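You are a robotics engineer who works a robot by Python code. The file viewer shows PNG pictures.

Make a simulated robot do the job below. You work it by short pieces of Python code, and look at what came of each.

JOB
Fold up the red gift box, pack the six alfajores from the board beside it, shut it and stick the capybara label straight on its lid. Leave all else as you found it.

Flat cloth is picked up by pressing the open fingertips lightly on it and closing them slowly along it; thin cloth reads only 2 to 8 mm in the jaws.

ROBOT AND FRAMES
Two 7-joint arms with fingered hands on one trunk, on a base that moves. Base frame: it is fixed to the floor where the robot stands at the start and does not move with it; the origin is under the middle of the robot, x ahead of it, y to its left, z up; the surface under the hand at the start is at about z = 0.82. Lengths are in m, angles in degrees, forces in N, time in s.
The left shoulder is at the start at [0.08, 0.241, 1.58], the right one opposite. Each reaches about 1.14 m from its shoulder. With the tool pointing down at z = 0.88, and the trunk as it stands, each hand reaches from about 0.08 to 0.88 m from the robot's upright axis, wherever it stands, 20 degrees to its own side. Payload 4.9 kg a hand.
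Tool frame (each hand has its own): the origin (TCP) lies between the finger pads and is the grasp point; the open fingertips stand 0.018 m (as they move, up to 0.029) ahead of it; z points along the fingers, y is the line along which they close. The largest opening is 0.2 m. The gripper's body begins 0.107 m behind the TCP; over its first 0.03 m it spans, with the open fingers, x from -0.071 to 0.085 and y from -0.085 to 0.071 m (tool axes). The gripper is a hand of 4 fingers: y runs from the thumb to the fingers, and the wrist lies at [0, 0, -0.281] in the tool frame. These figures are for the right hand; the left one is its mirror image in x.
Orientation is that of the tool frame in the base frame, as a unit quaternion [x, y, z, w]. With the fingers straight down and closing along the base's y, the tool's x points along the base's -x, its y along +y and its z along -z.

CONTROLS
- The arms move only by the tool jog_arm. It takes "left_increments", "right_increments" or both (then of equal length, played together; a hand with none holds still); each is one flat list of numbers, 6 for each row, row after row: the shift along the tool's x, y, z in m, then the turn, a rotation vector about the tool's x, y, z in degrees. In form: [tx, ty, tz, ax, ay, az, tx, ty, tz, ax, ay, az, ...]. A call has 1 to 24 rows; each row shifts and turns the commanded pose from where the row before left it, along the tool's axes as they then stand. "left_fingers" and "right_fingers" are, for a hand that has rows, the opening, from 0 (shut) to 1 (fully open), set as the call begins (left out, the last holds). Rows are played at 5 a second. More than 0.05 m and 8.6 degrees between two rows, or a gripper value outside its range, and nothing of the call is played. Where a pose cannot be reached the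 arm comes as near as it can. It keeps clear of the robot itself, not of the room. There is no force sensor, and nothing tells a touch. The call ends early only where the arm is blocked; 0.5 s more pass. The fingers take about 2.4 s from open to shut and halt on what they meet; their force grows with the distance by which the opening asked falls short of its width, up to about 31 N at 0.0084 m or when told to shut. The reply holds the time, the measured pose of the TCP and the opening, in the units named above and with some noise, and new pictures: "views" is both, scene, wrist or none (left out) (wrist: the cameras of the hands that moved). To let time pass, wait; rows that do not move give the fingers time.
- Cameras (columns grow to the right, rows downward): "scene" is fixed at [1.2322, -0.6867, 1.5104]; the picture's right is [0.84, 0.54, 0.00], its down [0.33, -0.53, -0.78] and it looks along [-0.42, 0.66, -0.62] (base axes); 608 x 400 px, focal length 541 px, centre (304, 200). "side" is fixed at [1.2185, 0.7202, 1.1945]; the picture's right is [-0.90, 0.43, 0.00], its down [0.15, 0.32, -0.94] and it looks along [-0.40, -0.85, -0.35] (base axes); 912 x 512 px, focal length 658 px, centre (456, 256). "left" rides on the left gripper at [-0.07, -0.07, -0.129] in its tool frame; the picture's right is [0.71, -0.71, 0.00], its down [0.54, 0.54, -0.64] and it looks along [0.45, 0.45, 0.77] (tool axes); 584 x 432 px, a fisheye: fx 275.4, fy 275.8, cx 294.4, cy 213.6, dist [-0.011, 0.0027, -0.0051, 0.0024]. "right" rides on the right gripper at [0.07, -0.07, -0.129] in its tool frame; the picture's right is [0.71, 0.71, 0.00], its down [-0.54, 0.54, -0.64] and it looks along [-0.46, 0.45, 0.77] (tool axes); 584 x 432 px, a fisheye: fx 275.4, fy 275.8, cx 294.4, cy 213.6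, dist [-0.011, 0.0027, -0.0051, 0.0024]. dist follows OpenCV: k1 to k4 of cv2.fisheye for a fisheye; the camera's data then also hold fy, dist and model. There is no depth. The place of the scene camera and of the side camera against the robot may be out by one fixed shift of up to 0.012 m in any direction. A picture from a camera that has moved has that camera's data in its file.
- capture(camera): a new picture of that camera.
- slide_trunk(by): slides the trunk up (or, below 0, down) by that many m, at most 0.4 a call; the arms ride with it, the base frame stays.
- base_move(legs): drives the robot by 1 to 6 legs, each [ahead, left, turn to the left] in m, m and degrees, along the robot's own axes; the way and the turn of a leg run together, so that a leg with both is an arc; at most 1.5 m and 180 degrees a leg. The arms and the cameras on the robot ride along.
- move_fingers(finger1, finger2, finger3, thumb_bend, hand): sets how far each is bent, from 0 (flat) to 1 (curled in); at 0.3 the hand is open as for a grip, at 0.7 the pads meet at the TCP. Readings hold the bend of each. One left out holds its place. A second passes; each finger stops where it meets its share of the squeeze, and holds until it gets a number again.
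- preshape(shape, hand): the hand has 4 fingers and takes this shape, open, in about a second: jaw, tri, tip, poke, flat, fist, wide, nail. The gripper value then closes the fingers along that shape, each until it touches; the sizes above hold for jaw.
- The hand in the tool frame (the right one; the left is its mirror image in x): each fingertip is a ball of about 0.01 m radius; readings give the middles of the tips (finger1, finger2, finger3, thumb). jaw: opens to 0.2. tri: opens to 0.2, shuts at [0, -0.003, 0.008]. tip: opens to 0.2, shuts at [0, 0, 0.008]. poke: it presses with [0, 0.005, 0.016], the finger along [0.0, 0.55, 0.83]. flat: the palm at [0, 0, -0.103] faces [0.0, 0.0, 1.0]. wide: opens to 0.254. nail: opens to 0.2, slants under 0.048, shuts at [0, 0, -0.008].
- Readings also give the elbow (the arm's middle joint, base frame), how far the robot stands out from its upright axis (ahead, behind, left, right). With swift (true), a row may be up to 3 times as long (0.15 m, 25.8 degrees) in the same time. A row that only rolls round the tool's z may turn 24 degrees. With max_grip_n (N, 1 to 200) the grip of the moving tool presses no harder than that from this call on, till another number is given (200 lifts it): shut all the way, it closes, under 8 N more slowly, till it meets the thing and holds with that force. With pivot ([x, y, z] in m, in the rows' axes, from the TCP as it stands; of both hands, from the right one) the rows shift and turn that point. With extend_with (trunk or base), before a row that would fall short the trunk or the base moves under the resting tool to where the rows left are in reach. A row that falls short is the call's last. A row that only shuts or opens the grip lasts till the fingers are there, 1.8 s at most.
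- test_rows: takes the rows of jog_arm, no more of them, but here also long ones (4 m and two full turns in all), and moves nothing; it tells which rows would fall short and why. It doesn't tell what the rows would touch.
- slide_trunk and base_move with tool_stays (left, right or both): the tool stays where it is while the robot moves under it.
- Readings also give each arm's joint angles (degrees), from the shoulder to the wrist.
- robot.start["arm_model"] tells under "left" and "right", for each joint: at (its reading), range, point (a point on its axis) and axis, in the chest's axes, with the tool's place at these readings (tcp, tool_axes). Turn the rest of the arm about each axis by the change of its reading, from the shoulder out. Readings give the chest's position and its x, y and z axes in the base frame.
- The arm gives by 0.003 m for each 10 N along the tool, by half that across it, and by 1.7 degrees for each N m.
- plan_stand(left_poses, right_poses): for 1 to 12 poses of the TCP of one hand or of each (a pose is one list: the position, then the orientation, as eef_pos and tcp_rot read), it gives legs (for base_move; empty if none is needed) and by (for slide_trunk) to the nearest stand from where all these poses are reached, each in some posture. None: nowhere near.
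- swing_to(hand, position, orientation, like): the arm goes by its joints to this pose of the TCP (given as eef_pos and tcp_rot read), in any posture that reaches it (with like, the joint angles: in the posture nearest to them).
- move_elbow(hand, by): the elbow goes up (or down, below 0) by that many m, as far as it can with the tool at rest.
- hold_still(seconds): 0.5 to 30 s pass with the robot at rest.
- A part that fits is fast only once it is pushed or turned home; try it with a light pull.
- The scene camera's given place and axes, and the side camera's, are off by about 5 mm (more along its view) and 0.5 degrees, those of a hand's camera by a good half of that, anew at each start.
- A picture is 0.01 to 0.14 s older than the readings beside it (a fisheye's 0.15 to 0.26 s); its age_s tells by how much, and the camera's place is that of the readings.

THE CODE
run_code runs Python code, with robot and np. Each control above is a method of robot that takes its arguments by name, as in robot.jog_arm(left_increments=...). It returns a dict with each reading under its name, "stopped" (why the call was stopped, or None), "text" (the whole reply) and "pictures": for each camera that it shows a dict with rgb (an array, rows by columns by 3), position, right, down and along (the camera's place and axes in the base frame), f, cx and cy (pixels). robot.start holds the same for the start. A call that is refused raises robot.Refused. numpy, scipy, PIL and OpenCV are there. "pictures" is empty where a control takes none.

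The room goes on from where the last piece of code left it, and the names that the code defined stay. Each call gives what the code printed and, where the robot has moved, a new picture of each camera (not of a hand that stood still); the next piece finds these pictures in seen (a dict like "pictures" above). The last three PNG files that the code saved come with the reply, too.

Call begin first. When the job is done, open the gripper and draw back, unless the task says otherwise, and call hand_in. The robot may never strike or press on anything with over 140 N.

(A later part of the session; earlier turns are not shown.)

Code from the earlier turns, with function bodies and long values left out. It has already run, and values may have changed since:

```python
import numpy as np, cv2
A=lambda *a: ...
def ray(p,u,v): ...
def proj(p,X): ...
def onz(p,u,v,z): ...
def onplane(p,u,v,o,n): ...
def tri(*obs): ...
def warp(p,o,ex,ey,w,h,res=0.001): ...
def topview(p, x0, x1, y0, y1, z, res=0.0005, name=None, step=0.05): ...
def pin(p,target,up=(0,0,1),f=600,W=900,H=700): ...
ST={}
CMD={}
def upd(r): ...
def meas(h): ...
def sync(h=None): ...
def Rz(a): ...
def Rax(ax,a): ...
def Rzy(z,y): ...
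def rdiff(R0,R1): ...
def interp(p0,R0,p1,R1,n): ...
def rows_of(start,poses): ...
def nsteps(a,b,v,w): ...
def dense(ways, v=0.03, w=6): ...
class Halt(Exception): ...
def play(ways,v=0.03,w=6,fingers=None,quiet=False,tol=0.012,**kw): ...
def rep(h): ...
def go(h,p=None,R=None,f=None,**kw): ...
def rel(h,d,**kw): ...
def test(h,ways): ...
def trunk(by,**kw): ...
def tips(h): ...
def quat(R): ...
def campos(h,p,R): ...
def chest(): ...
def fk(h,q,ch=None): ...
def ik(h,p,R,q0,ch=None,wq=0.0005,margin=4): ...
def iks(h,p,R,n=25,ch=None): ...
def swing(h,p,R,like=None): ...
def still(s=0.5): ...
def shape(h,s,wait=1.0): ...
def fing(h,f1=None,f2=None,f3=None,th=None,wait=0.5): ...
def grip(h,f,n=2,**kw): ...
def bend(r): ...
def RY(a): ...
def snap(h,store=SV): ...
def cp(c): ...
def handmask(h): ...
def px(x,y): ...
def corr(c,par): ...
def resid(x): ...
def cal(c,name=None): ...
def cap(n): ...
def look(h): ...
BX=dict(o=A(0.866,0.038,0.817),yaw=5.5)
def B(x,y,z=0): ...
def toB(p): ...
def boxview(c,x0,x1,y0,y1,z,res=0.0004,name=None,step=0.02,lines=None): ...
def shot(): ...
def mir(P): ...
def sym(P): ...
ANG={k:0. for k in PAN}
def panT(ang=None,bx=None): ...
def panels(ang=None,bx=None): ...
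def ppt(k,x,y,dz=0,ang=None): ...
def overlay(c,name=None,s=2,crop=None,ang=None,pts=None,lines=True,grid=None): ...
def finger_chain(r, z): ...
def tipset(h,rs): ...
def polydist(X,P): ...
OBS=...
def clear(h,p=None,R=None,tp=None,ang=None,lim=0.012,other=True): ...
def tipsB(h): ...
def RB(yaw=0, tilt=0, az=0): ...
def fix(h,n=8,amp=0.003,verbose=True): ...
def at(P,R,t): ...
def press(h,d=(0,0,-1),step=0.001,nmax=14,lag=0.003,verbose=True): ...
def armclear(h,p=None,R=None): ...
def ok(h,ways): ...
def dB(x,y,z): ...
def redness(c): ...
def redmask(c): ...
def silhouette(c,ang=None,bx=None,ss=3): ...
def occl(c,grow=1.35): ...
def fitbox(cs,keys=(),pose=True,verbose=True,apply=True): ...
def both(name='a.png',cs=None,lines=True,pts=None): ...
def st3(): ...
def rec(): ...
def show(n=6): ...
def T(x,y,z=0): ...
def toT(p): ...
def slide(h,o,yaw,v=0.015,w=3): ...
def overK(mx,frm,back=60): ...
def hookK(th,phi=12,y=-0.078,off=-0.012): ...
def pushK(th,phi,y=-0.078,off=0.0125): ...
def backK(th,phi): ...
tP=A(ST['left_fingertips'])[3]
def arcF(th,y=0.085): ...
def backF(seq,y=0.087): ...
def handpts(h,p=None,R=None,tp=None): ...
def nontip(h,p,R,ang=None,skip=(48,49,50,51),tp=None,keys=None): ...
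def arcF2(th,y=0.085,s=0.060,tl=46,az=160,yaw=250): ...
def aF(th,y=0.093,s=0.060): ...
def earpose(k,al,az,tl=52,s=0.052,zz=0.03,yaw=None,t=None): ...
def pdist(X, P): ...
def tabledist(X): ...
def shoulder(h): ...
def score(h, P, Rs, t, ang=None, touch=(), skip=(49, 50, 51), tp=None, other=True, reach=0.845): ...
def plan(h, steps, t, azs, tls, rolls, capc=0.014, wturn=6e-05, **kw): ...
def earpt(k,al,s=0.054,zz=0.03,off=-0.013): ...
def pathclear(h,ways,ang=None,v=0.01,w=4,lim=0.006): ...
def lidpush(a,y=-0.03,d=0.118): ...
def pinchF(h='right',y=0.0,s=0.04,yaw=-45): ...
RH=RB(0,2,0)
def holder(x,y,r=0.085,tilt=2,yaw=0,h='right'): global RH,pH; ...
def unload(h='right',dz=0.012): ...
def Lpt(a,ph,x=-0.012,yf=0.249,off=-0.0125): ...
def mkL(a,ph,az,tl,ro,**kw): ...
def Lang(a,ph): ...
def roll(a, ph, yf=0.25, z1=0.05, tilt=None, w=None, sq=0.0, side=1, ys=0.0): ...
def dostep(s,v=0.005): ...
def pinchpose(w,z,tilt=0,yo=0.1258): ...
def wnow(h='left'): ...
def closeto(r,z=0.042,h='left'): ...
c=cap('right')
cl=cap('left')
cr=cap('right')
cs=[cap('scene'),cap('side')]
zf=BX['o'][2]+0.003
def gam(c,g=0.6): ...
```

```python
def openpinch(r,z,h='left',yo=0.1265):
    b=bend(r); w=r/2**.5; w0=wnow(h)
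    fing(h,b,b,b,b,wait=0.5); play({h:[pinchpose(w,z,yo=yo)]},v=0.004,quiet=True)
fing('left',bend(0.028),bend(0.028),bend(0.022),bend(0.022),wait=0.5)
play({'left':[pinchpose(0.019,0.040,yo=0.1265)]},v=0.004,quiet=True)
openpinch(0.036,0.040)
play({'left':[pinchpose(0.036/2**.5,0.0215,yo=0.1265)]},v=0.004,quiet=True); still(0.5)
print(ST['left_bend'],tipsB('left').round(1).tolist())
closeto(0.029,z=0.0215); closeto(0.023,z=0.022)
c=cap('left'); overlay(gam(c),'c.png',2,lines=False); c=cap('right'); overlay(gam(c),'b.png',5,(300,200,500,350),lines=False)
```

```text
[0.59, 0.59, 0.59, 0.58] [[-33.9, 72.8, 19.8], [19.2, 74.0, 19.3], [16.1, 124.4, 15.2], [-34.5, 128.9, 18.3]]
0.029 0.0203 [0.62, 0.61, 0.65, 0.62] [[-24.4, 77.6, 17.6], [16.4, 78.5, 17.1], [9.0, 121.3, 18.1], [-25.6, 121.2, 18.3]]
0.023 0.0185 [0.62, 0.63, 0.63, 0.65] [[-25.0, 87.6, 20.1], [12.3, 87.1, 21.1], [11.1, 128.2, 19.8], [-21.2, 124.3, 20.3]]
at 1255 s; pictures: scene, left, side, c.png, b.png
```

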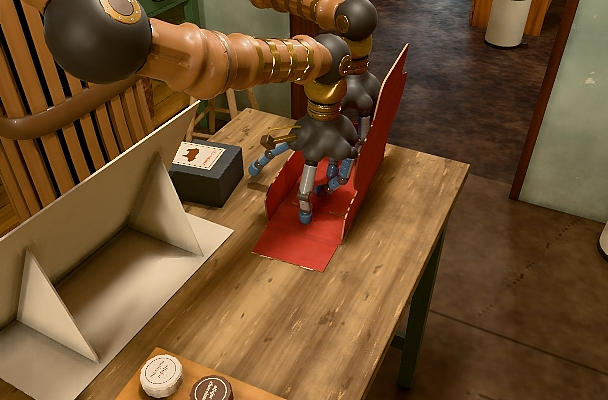

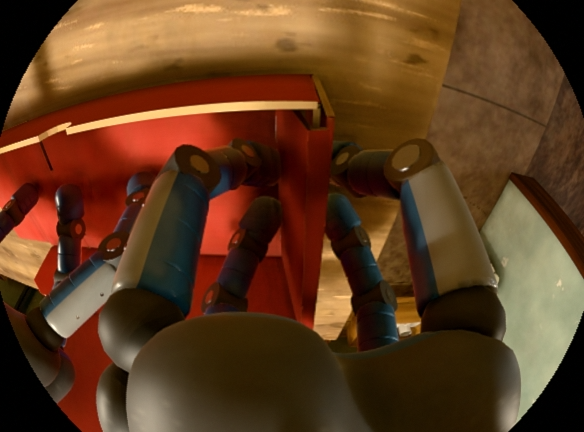

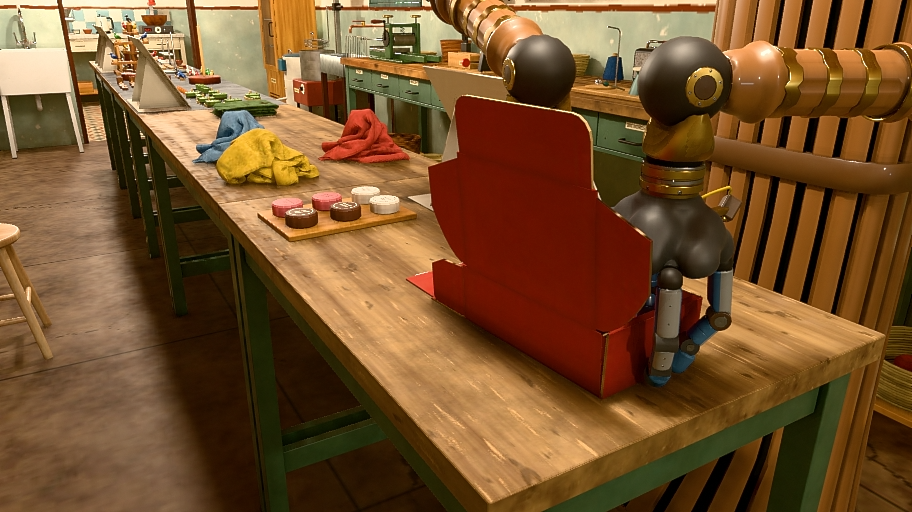

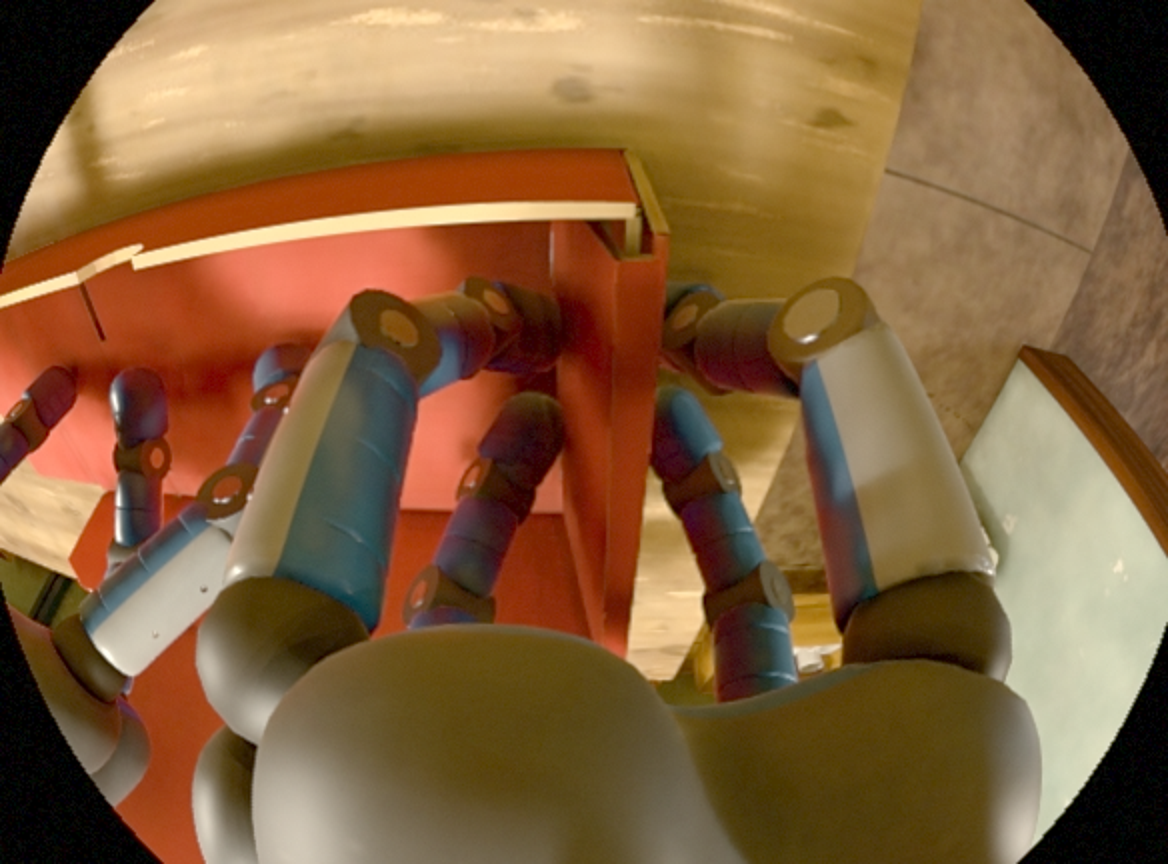

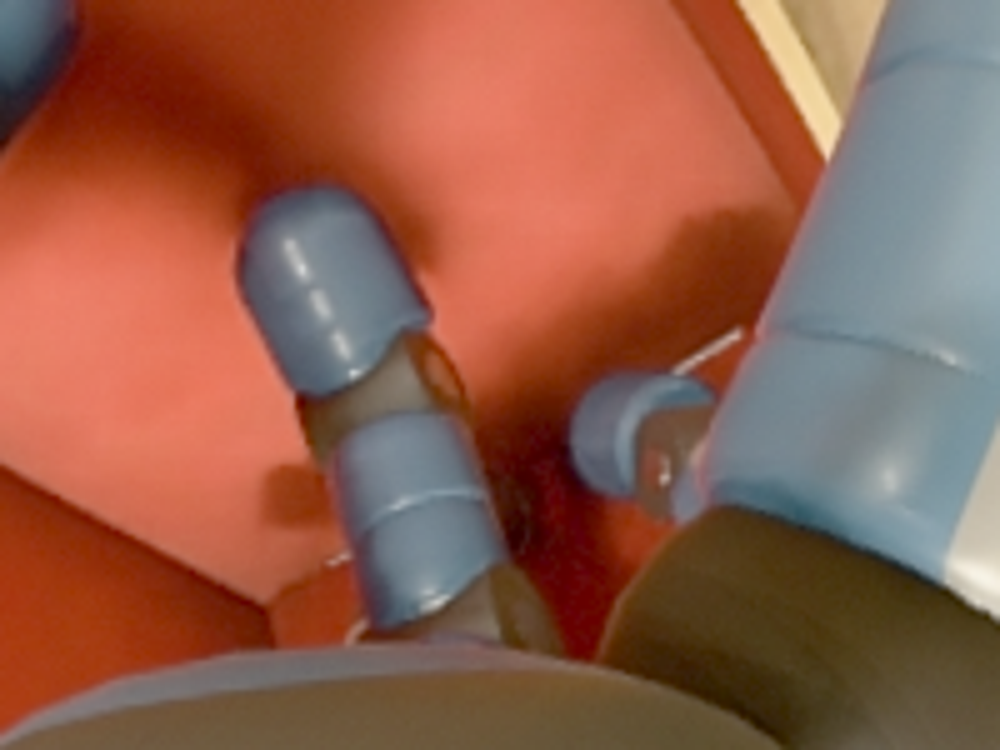

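```python
closeto(0.017,z=0.022); closeto(0.012,z=0.022)
c=cap('left'); overlay(gam(c),'c.png',2,lines=False); cr=cap('right'); overlay(gam(cr),'b.png',5,(300,200,500,350),lines=False)
cs=[cap('scene'),cap('side')]; fitbox(cs,['K'],apply=False); rep('left'); rep('right')
```

```text
0.017 0.0147 [0.64, 0.64, 0.67, 0.67] [[-25.7, 95.1, 22.0], [11.5, 96.0, 18.5], [7.7, 122.0, 22.5], [-18.3, 121.8, 21.6]]
0.012 0.0104 [0.67, 0.65, 0.68, 0.69] [[-9.0, 98.7, 20.5], [6.8, 96.6, 20.3], [5.9, 121.2, 22.1], [-11.3, 120.9, 23.1]]
fit cost 1569->1374 shift mm [ 0.5 -1.5] o [0.7895 0.139  0.817 ] yaw 11.15 {'K': np.float64(85.5)}
left t 1261.7 p [0.7631 0.2513 0.8479] err mm [ 2.  -3.4  0.9] rot 0.4 gap 0.0085 q [-76.5, -19.7, 57.8, 101.8, 16.9, -90.7, -18.8]
right t 1261.7 p [0.7969 0.0613 0.8429] err mm [1.1 1.4 6.4] rot 0.3 gap 0.1448 q [21.8, 47.4, -109.8, 85.2, 48.3, -72.6, -18.5]
at 1262 s; pictures: scene, left, side, c.png, b.png
```

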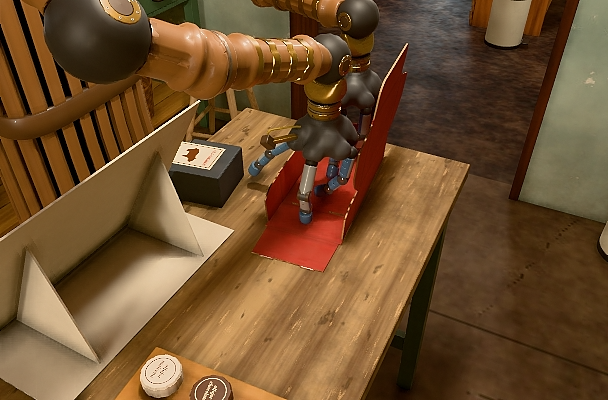

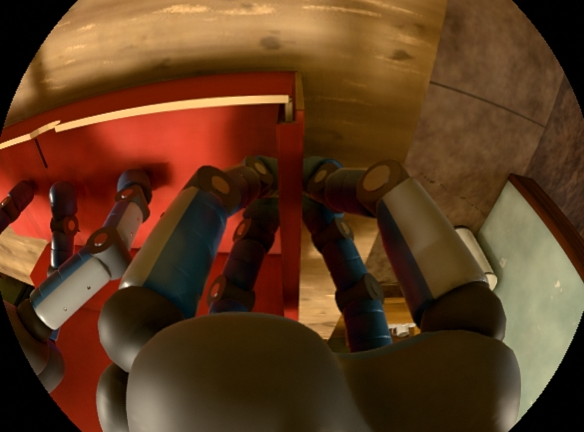

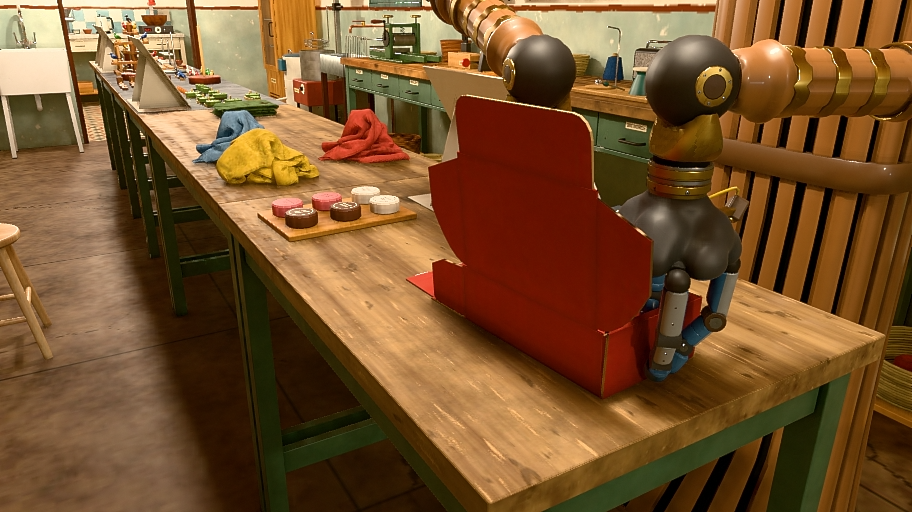

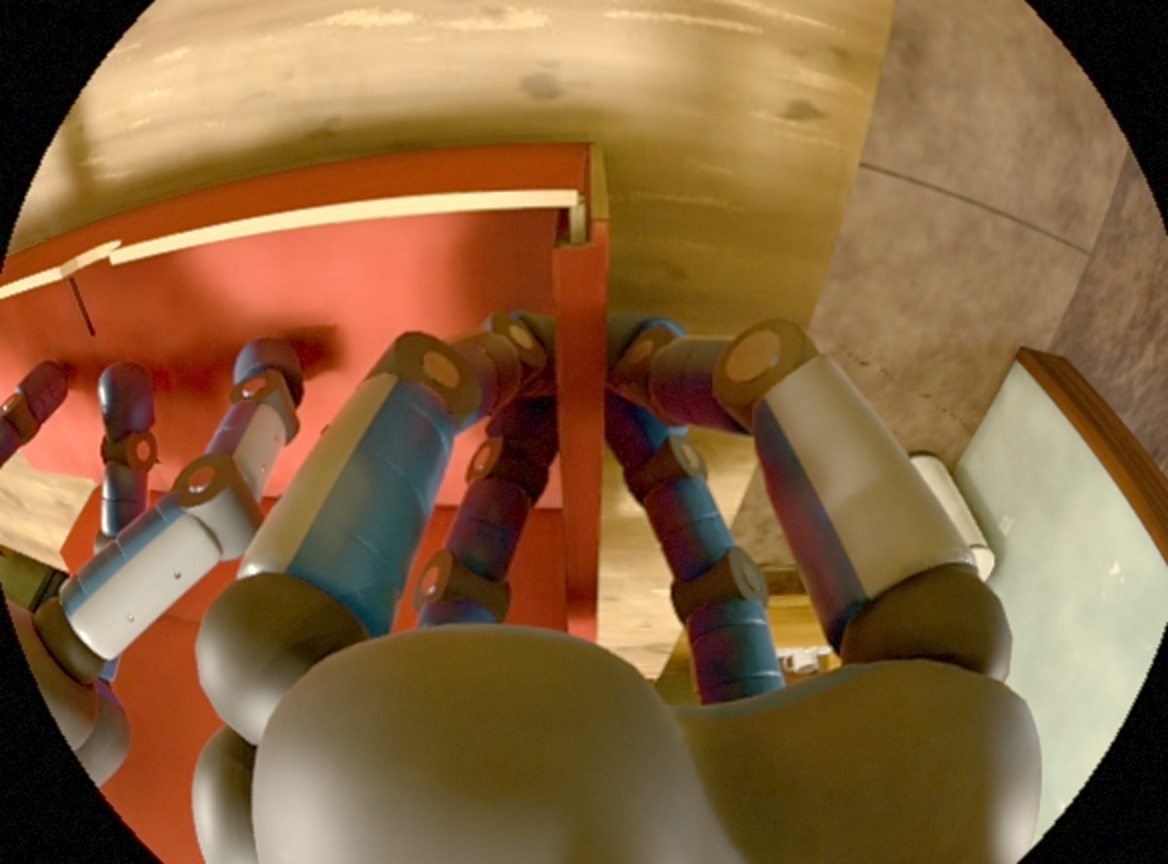

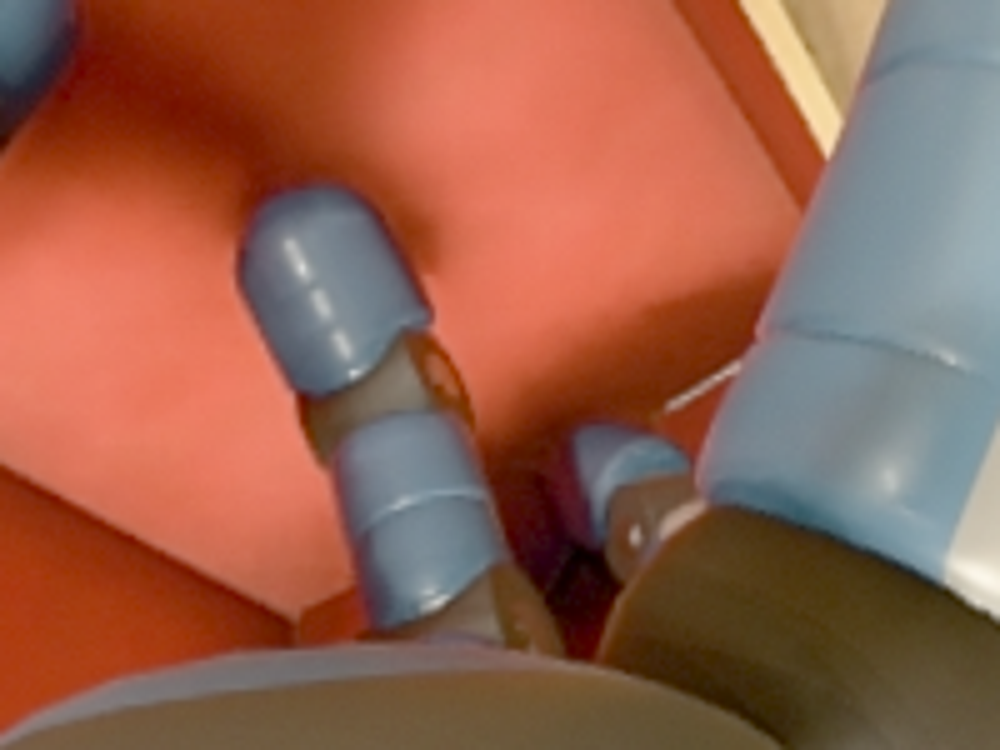

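```python
ANG.update(L=90,Lr=90,Li=90)
go('left',pinchpose(0.0145,0.023,yo=0.1245)[0],v=0.002,quiet=True)
b=bend(0.022); fing('left',b,b,b,b,wait=0.5); b=bend(0.042); fing('left',b,b,b,b,wait=1.0)
cs=[cap('scene'),cap('side')]; fitbox(cs,['K'])
c=cap('left'); overlay(gam(c),'c.png',2,lines=False); cr=cap('right'); overlay(gam(cr),'b.png',5,(300,200,500,350),lines=False); print(tipsB('left').round(1).tolist())
```

```text
fit cost 1716->1432 shift mm [ 0. -3.] o [0.789  0.1375 0.817 ] yaw 11.30 {'K': np.float64(85.5)}
[[-34.2, 83.6, 21.9], [26.1, 84.4, 22.2], [25.7, 142.6, 22.0], [-33.9, 142.9, 21.8]]
at 1266 s; pictures: scene, left, side, c.png, b.png
```

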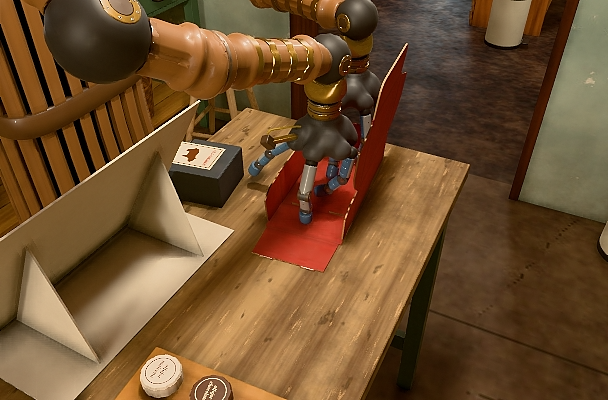

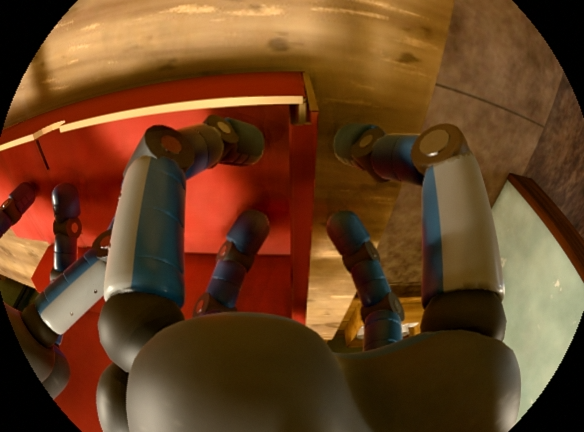

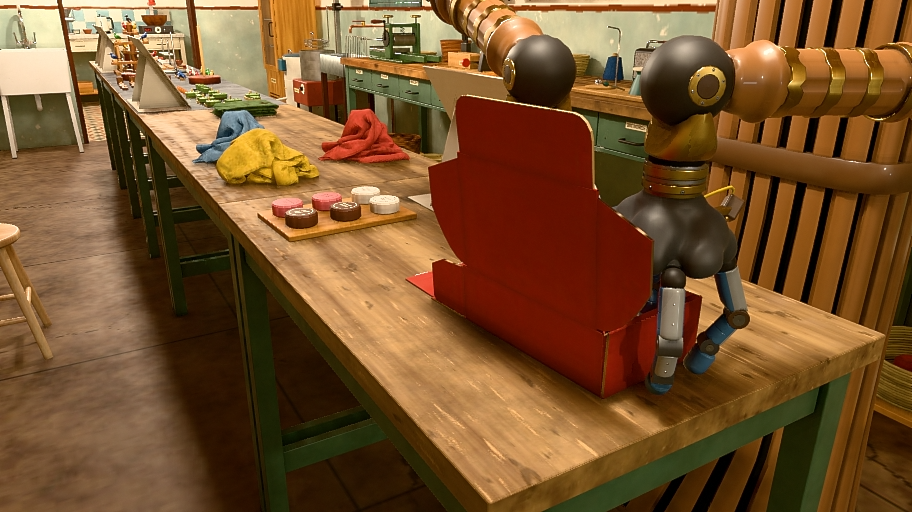

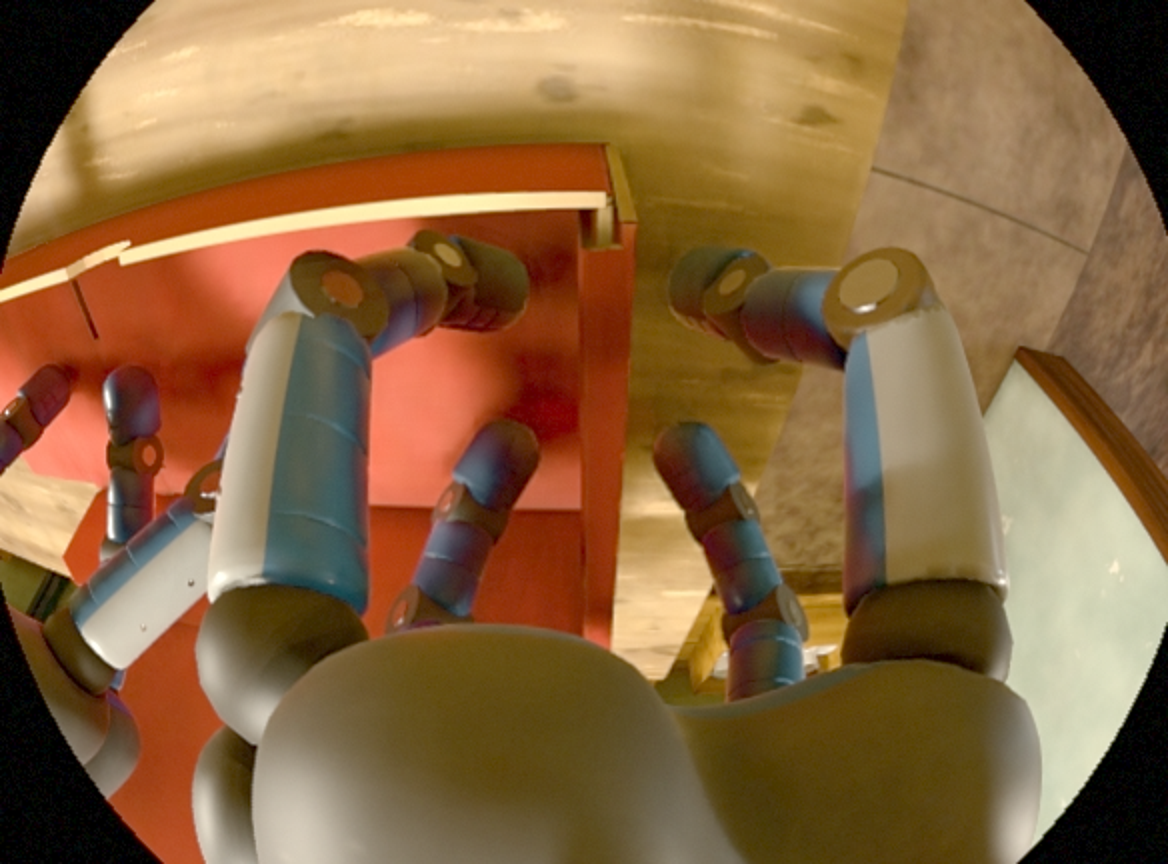

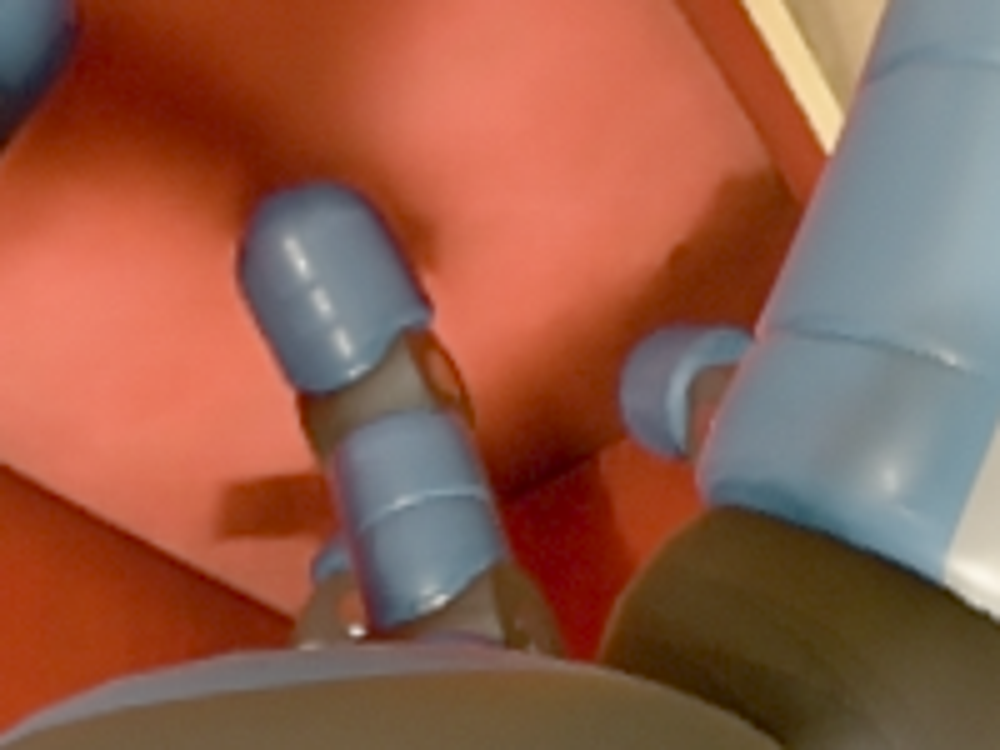

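```python
go('left',CMD['left'][0]+A(0,0,0.085),v=0.015,quiet=True)
go('left',CMD['left'][0]+dB(-0.08,0.16,0.02),v=0.03,quiet=True)
unload()
p=CMD['right'][0]; w=[(p+dB(-0.005,0,0.10),RH)]
print(pathclear('right',w)); play({'right':w},v=0.02,quiet=True)
shape('right','jaw',wait=0); grip('right',0.28,n=3); still(1.0)
cs=[cap('scene'),cap('side')]; fitbox(cs,['K','lid','F']); both('a.png',cs,lines=False)
print(ST['left_joint angles'], ST['left_elbow'], ST['right_joint angles'])
```

```text
{}
fit cost 14288->2291 shift mm [16.  -4.5] o [0.805 0.133 0.817] yaw 18.50 {'K': np.float64(83.5), 'lid': np.float64(0.0), 'F': np.float64(88.0)}
[-59.4, -38.6, 53.2, 122.6, 30.1, -96.0, -22.7] [0.2407, 0.4432, 1.2279] [25.4, 53.1, -106.8, 100.3, 52.3, -83.4, -13.6]
at 1279 s; pictures: scene, right, left, side, a.png
```

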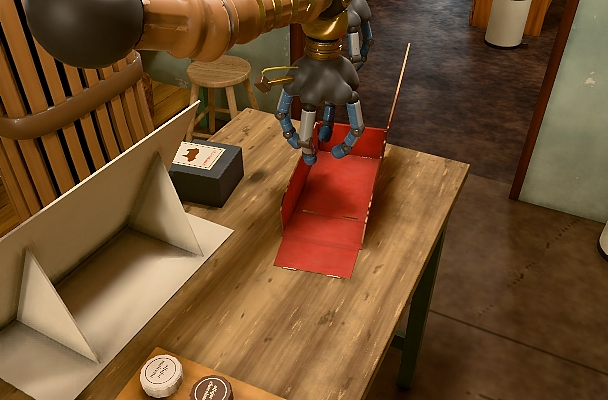

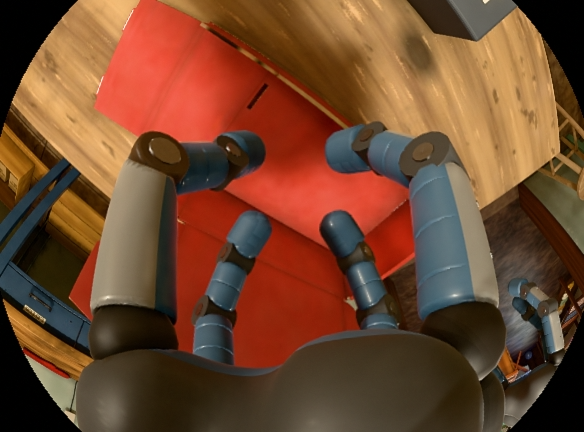

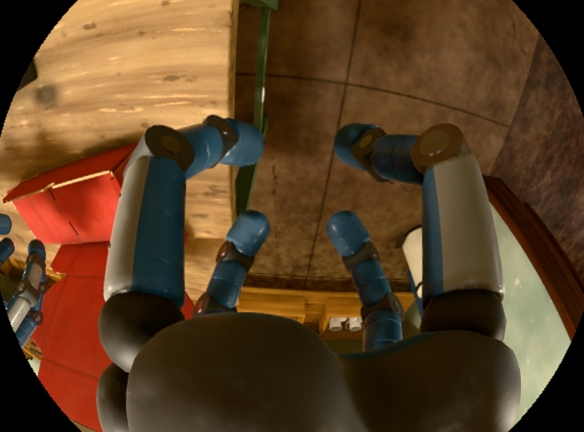

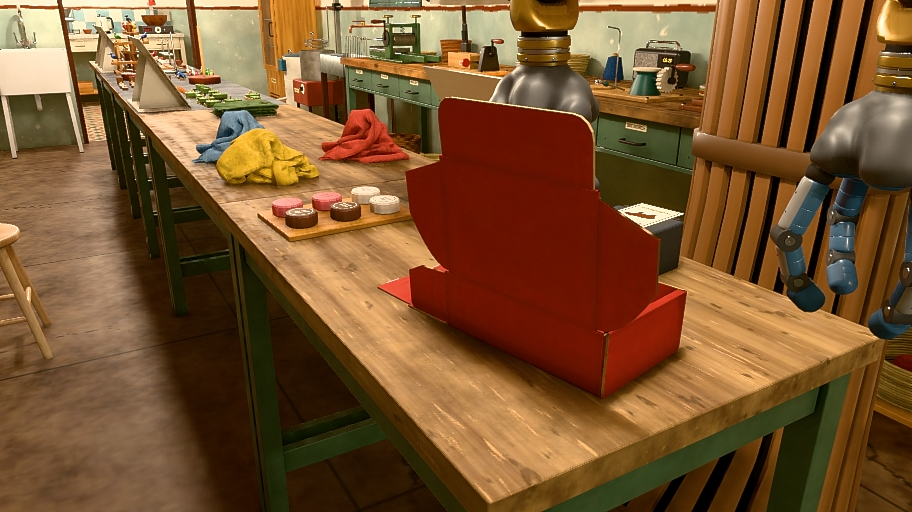

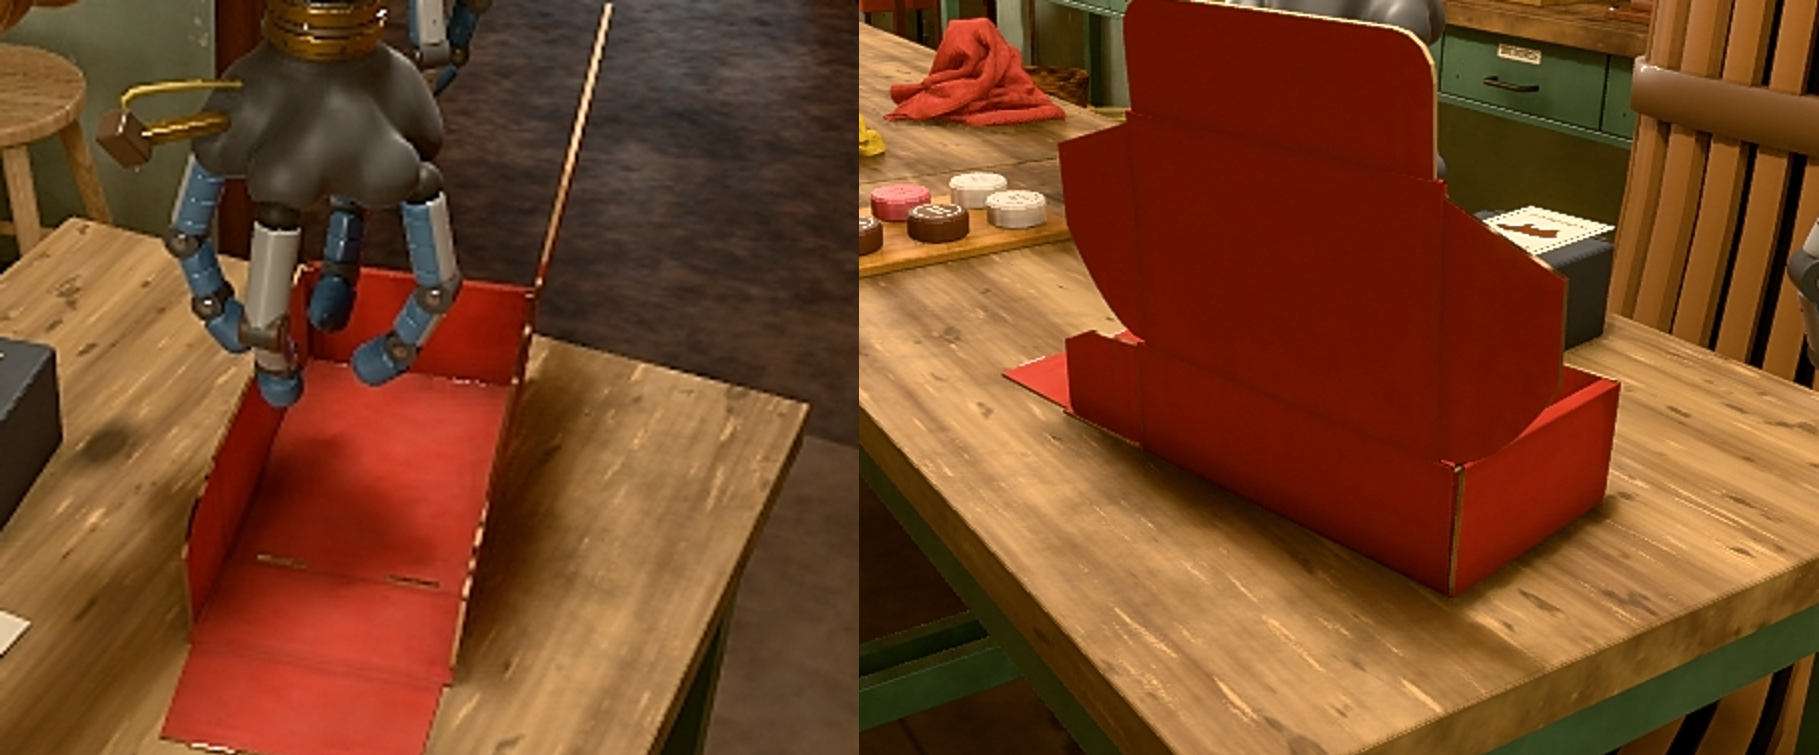

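```python
ANG.update(K=85,lid=-2,F=86)
cs=[cap('scene'),cap('side')]; fitbox(cs,['K'])
keep=dict(BX); tpP=A([[-0.0342,0,-0.0378],[0,0.0337,-0.0388],[0.035,0,-0.0383],[0,0,0.0088]])
def Rang(a,ph): return {'R':a,'Rr':ph*0.52,'Ri':ph*0.48}
def Rpt(a,ph,x=-0.012,yf=0.249,off=-0.0125): return ppt('Ri',x,-yf,off,ang=Rang(a,ph))
def planR(verbose=True):
    global WFR,WKR,WR
    RHt=RB(180,0,0); oth=handpts('right',at(B(-0.022,0.02,0.0165),RHt,A(0,0,0.008)),RHt,tp=tipset('right',[(0.0,0.0),0.07,(0.14,-0.01),0.07]))
    als=[-15,0,15,30,45,60,75,90,102,112,122]
    kw=dict(tp=tpP,other=oth,capc=0.013,reach=0.845)
    WFR=plan('left',[(earpt('FR',a,s=np.interp(a,[0,45],[0.06,0.054]),zz=0.025),{'FR':max(a,0)},('FR',)) for a in als],tP,range(230,301,10),[42,50,58,66],[-20,-5,10,25,40],**kw); test('left',WFR)
    WKR=plan('left',[(earpt('KR',a,s=np.interp(a,[0,45],[0.06,0.054]),zz=0.025),{'KR':max(a,0),'FR':100},('KR',)) for a in als],tP,range(250,341,10),[42,50,58,66],[-20,-5,10,25,40],**kw); test('left',WKR)
    sq=[(0,0),(12,6),(25,14),(40,16),(55,16),(70,16),(82,16),(90,18),(90,35),(90,55),(90,75),(90,90),(90,102)]
    oth=handpts('right',at(B(-0.022,0.08,0.0165),RHt,A(0,0,0.008)),RHt,tp=tipset('right',[(0.0,0.0),0.07,(0.14,-0.01),0.07])); kw['other']=oth
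    WR=plan('left',[(Rpt(a,ph),dict(Rang(a,ph),FR=88,KR=88),('Ri',)) for a,ph in sq],tP,range(230,291,10),[20,30,40,50,58],[-15,0,15,30,45],skip=(47,48,49,50,51),**kw); test('left',WR)
for o,yaw in [((0.775,0.155),205)]:
    BX.update(o=A(o[0],o[1],0.817),yaw=yaw); print('===',o,yaw,[toT(B(x,-0.266)).round(3) for x in (-0.07,0.07)]); planR()
    R=RB(315,0,270); test('left',[(at(B(-0.005,-0.12,0.11),RB(315,45,270),A(0,0,0.008)),RB(315,45,270)),(at(B(-0.005,-0.11,0.02),R,A(0,0,0.008)),R)])
BX.update(keep)
```

```text
fit cost 2879->2840 shift mm [0.5 0. ] o [0.8055 0.133  0.817 ] yaw 18.50 {'K': np.float64(85.0)}
=== (0.775, 0.155) 205 [array([-0.108,  0.399,  0.   ]), array([-0.24 ,  0.353,  0.   ])]
0 (230, 50, 25) 14.1 | 1 (230, 50, 25) 7.6 | 2 (230, 50, 25) 10.5 | 3 (240, 50, 25) 11.5 | 4 (250, 50, 25) 11.8 | 5 (260, 58, 25) 12.1 | 6 (260, 58, 25) 12.7 | 7 (270, 58, 25) 13.0 | 8 (270, 58, 25) 9.2 | 9 (270, 58, 25) 8.4 | 10 (270, 66, 25) 7.9 | 
every row is in reach
left fingertips at the last pose, as now bent (base frame): [[0.724, 0.229, 0.863], [0.778, 0.245, 0.881], [0.787, 0.274, 0.83], [0.733, 0.258, 0.812]]
0 (300, 50, 25) 9.8 | 1 (300, 50, 25) 11.5 | 2 (300, 50, 25) 12.6 | 3 (290, 50, 25) 13.5 | 4 (290, 50, 10) 13.4 | 5 (290, 50, 10) 14.9 | 6 (280, 50, 10) 15.6 | 7 (280, 58, -5) 13.0 | 8 (270, 58, -5) 13.2 | 9 (270, 58, -5) 10.5 | 10 (270, 66, -5) 2.9 | 
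every row is in reach
left fingertips at the last pose, as now bent (base frame): [[0.674, 0.215, 0.844], [0.716, 0.214, 0.886], [0.751, 0.248, 0.851], [0.708, 0.248, 0.809]]
0 (250, 58, 45) 11.3 | 1 (250, 58, 45) 16.2 | 2 (250, 58, 45) 15.3 | 3 (250, 50, 30) 17.1 | 4 (250, 50, 30) 21.2 | 5 (250, 50, 30) 23.8 | 6 (250, 40, 15) 14.6 | 7 (250, 40, 15) 17.4 | 8 (250, 40, 15) 18.1 | 9 (250, 40, 15) 16.8 | 10 (250, 40, 15) 14.8 | 11 (250, 40, 15) 13.1 | 12 (250, 30, 0) 10.6 | 
every row is in reach
left fingertips at the last pose, as now bent (base frame): [[0.721, 0.205, 0.897], [0.766, 0.173, 0.918], [0.804, 0.213, 0.897], [0.759, 0.245, 0.876]]
every row is in reach
left fingertips at the last pose, as now bent (base frame): [[0.693, 0.271, 0.836], [0.719, 0.217, 0.836], [0.772, 0.242, 0.836], [0.747, 0.296, 0.836]]
at 1279 s; pictures: scene, side
```

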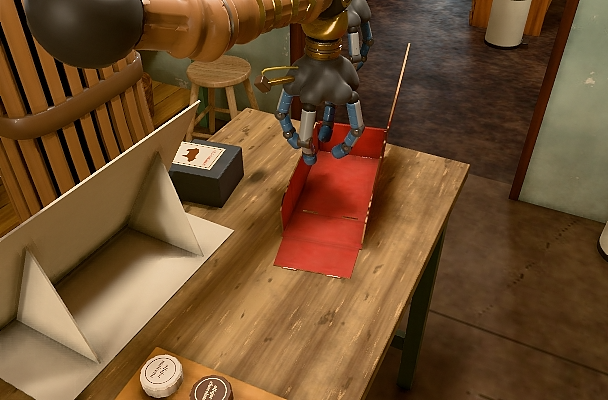

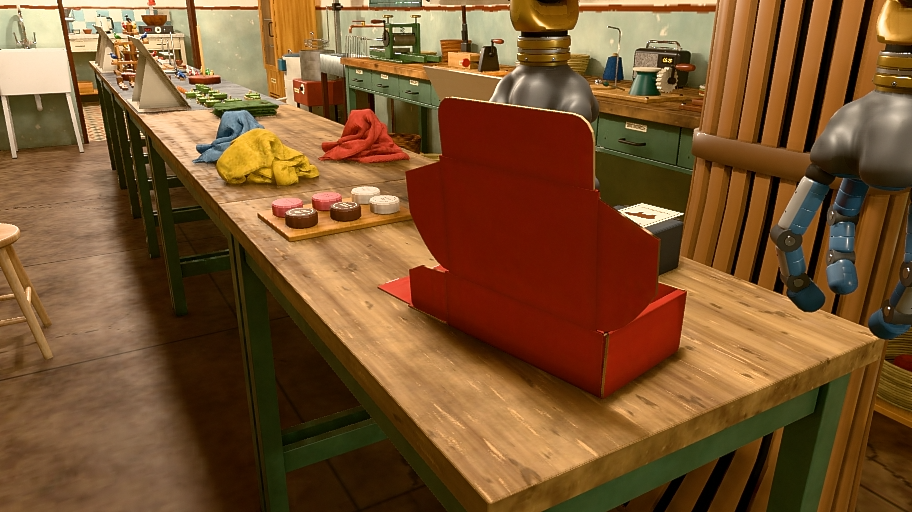

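```python
pP,RP=pinchF(yaw=-135); upP=RP@A(0,0,-1)
w=[(pP+upP*0.085,RB(-45,4,180)),(pP+upP*0.085,RP)]
print(pathclear('right',w)); ok('right',w+[(pP,RP)])
play({'right':w},v=0.02,w=10,quiet=True)
def turnpath(h,p,R,o1,yaw1,n=10,via=None):
    out=[]
    for i in range(1,n+1):
        s=i/n; o=BX['o']+(A(o1[0],o1[1],BX['o'][2])-BX['o'])*s; y=BX['yaw']+(yaw1-BX['yaw'])*s; G=Rz(y-BX['yaw'])
        out.append((o+G@(p-BX['o']),G@R,dict(o=o,yaw=y)))
    return out
TP=turnpath('right',pP,RP,(0.775,0.155),205)
test('right',[(pP,RP)]+[(a,b) for a,b,c in TP])
Yl,sl=handpts('left')
for p,R,bx in TP:
    P=panels(None,bx); pts=np.concatenate([np.concatenate([np.linspace(Q[i],Q[(i+1)%len(Q)],6) for i in range(len(Q))]) for Q in P.values()])
    hi=pts[pts[:,2]>0.83]
    print(round(bx['yaw']),{k:round(float(pdist(pts,Q).min()),3) for k,Q in OBS.items() if k in('card','strut')},'block',round(float(pdist(np.c_[pts[:,:2],np.maximum(pts[:,2],0.895)],OBS['block']).min()),3),'lefthand',round(float((np.linalg.norm(pts[:,None]-Yl[None],axis=-1)-sl).min()),3),armclear('right',p,R)['card'])
c=cap('right'); overlay(c,'b.png',2,pts=[pP])
```

```text
{}
every row is in reach
right fingertips at the last pose, as now bent (base frame): [[0.833, 0.151, 0.86], [0.811, 0.2, 0.86], [0.859, 0.221, 0.857], [0.882, 0.173, 0.857]]
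37 {'card': 0.246, 'strut': 0.203} block 0.13 lefthand 0.051 0.005
56 {'card': 0.256, 'strut': 0.254} block 0.102 lefthand 0.019 0.009
74 {'card': 0.233, 'strut': 0.276} block 0.074 lefthand 0.053 0.023
93 {'card': 0.208, 'strut': 0.258} block 0.076 lefthand 0.077 0.04
112 {'card': 0.202, 'strut': 0.231} block 0.09 lefthand 0.1 0.059
130 {'card': 0.213, 'strut': 0.219} block 0.074 lefthand 0.092 0.078
149 {'card': 0.168, 'strut': 0.226} block 0.043 lefthand 0.053 0.096
168 {'card': 0.124, 'strut': 0.209} block 0.057 lefthand -0.0 0.111
186 {'card': 0.113, 'strut': 0.183} block 0.089 lefthand 0.039 0.121
205 {'card': 0.142, 'strut': 0.192} block 0.116 lefthand 0.042 0.183
at 1282 s; pictures: scene, right, side, b.png
```

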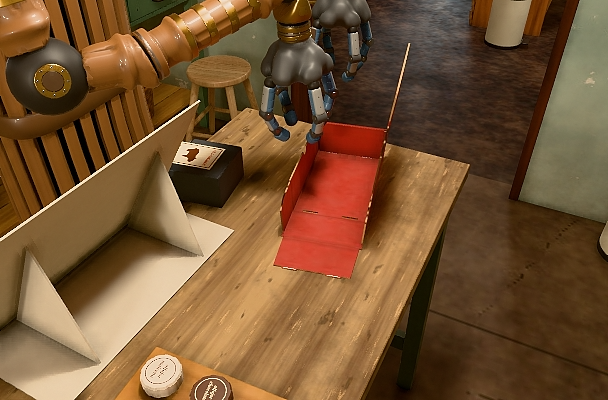

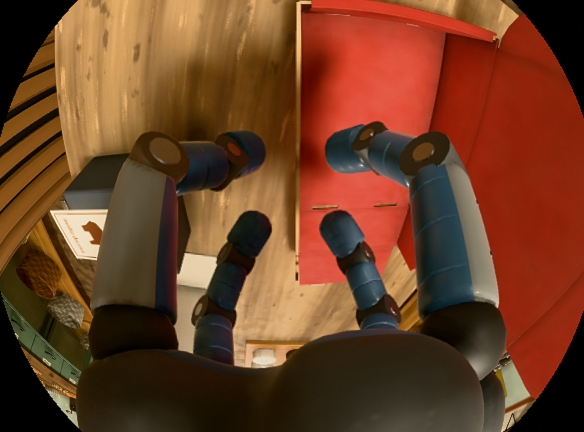

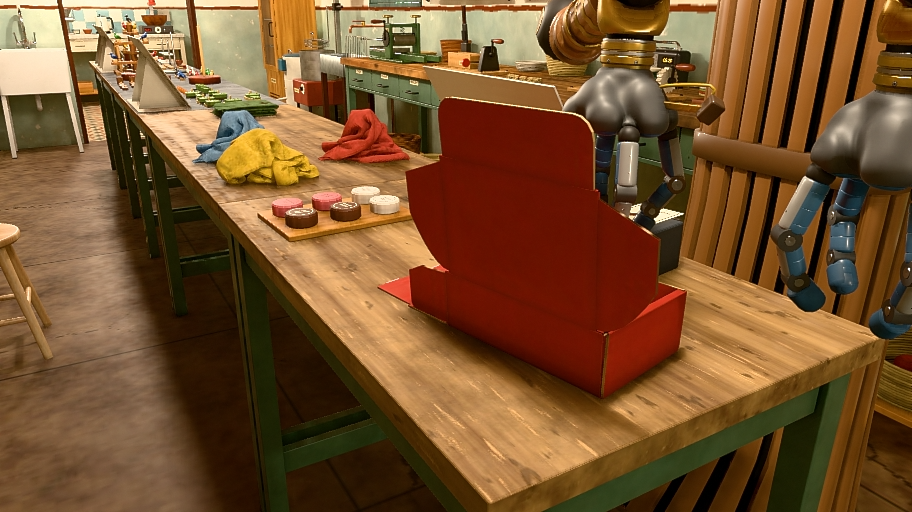

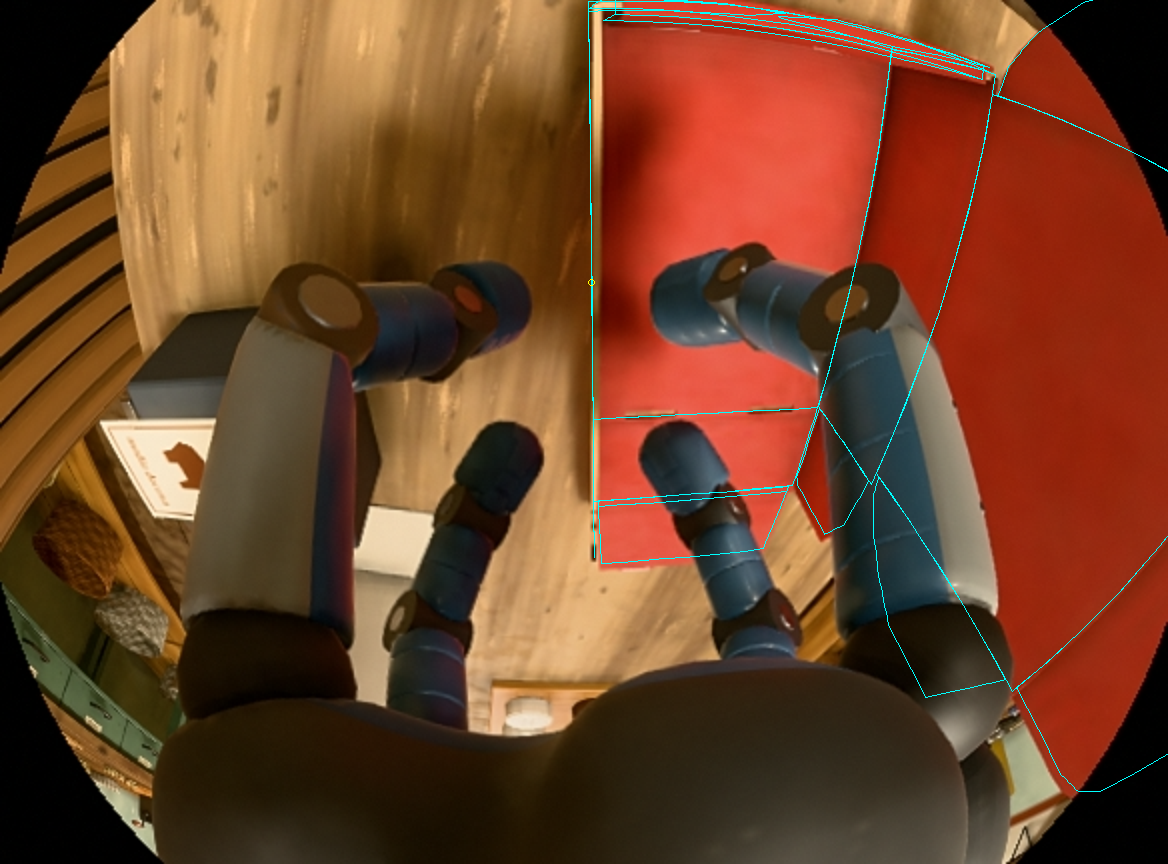

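```python
print(armclear('right'))
go('left',CMD['left'][0]+A(-0.05,0.09,0.05),v=0.03,quiet=True)
tg=CMD['right']; r=upd(robot.move_elbow(hand='right',by=0.12)); still(0.5); print(r['stopped'],armclear('right')); sync('right'); go('right',*tg)
print([armclear('right',p,R)['card'] for p,R,bx in [(pP,RP,0)]+TP])
Yl,sl=handpts('left'); print(min(float((np.linalg.norm(np.concatenate(list(panels(None,bx).values()))[:,None]-Yl[None],axis=-1)-sl).min()) for p,R,bx in TP))
```

```text
{'q': [29.0, 15.0, -87.0, 105.0, 12.0, -103.0, 93.0], 'e': 0, 'card': 0.052, 'elbow': [0.54, -0.27, 1.16]}
None {'q': [22.0, 46.0, -107.0, 106.0, 39.0, -88.0, 123.0], 'e': 0, 'card': 0.102, 'elbow': [0.72, -0.31, 1.27]}
right t 1286.0 p [0.7263 0.1066 0.9527] err mm [0.2 0.2 1.5] rot 0.2 gap 0.0558 q [21.7, 45.7, -107.0, 105.4, 39.2, -88.4, 123.4]
[0.051, 0.062, 0.076, 0.092, 0.111, 0.131, 0.146, 0.158, 0.166, 0.171, 0.183]
0.10920943303402073
at 1286 s; pictures: scene, left, side
```

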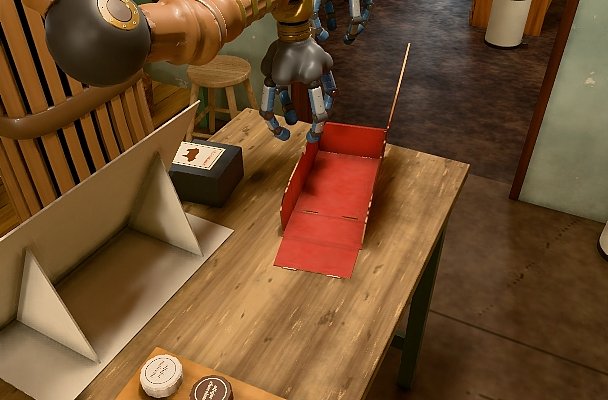

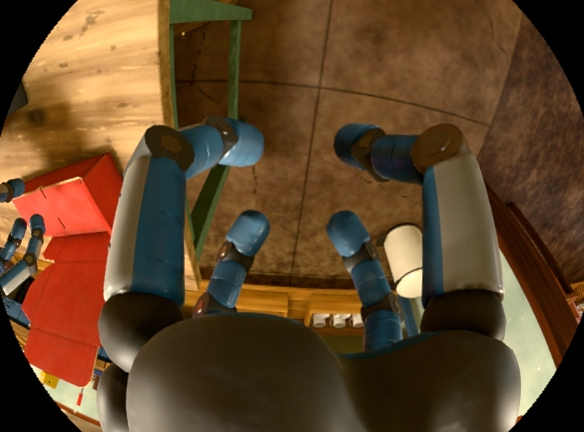

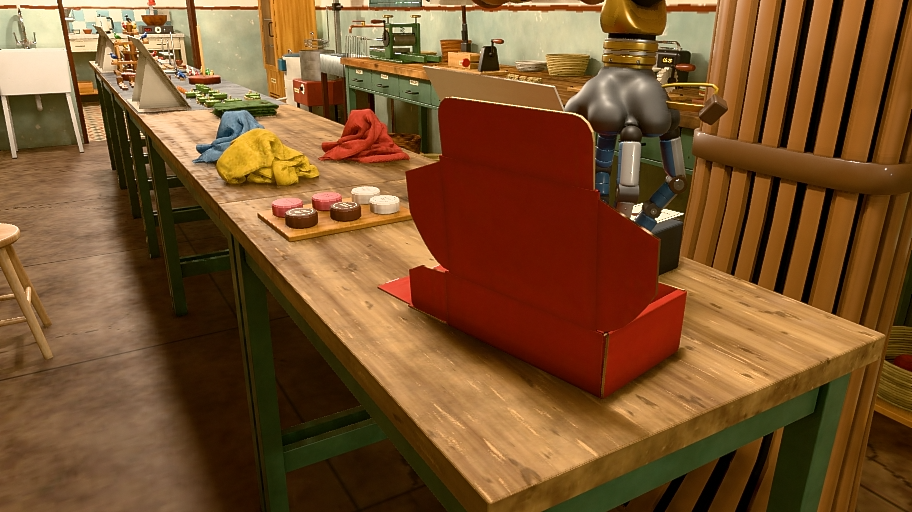

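```python
def guard(h='right',lim=0.035):
    a=armclear(h)
    if a['card']<lim: print('elbow low',a); raise Halt()
    return a['card']
for d in [0.055,0.025,0.0]:
    go('right',pP+upP*d,RP,v=0.015,quiet=True); print(guard(),end=' ')
grip('right',0,n=3,max_grip_n=20); still(1.0); print(ST['right_finger_gap'],guard())
for p,R,bx in TP[:5]:
    go('right',p,R,v=0.01,w=2.5,quiet=True); BX.update(bx); print(guard(),end=' ')
still(0.5); cs=[cap('scene'),cap('side')]; fitbox(cs,['K'],apply=False); both('a.png',cs)
```

```text
0.085 0.068 0.052 0.0046 0.052
0.064 0.078 0.096 0.12 0.144 fit cost 4503->2777 shift mm [ 2.  -0.5] o [0.7922 0.1435 0.817 ] yaw 110.55 {'K': np.float64(85.0)}
at 1302 s; pictures: scene, right, side, a.png
```

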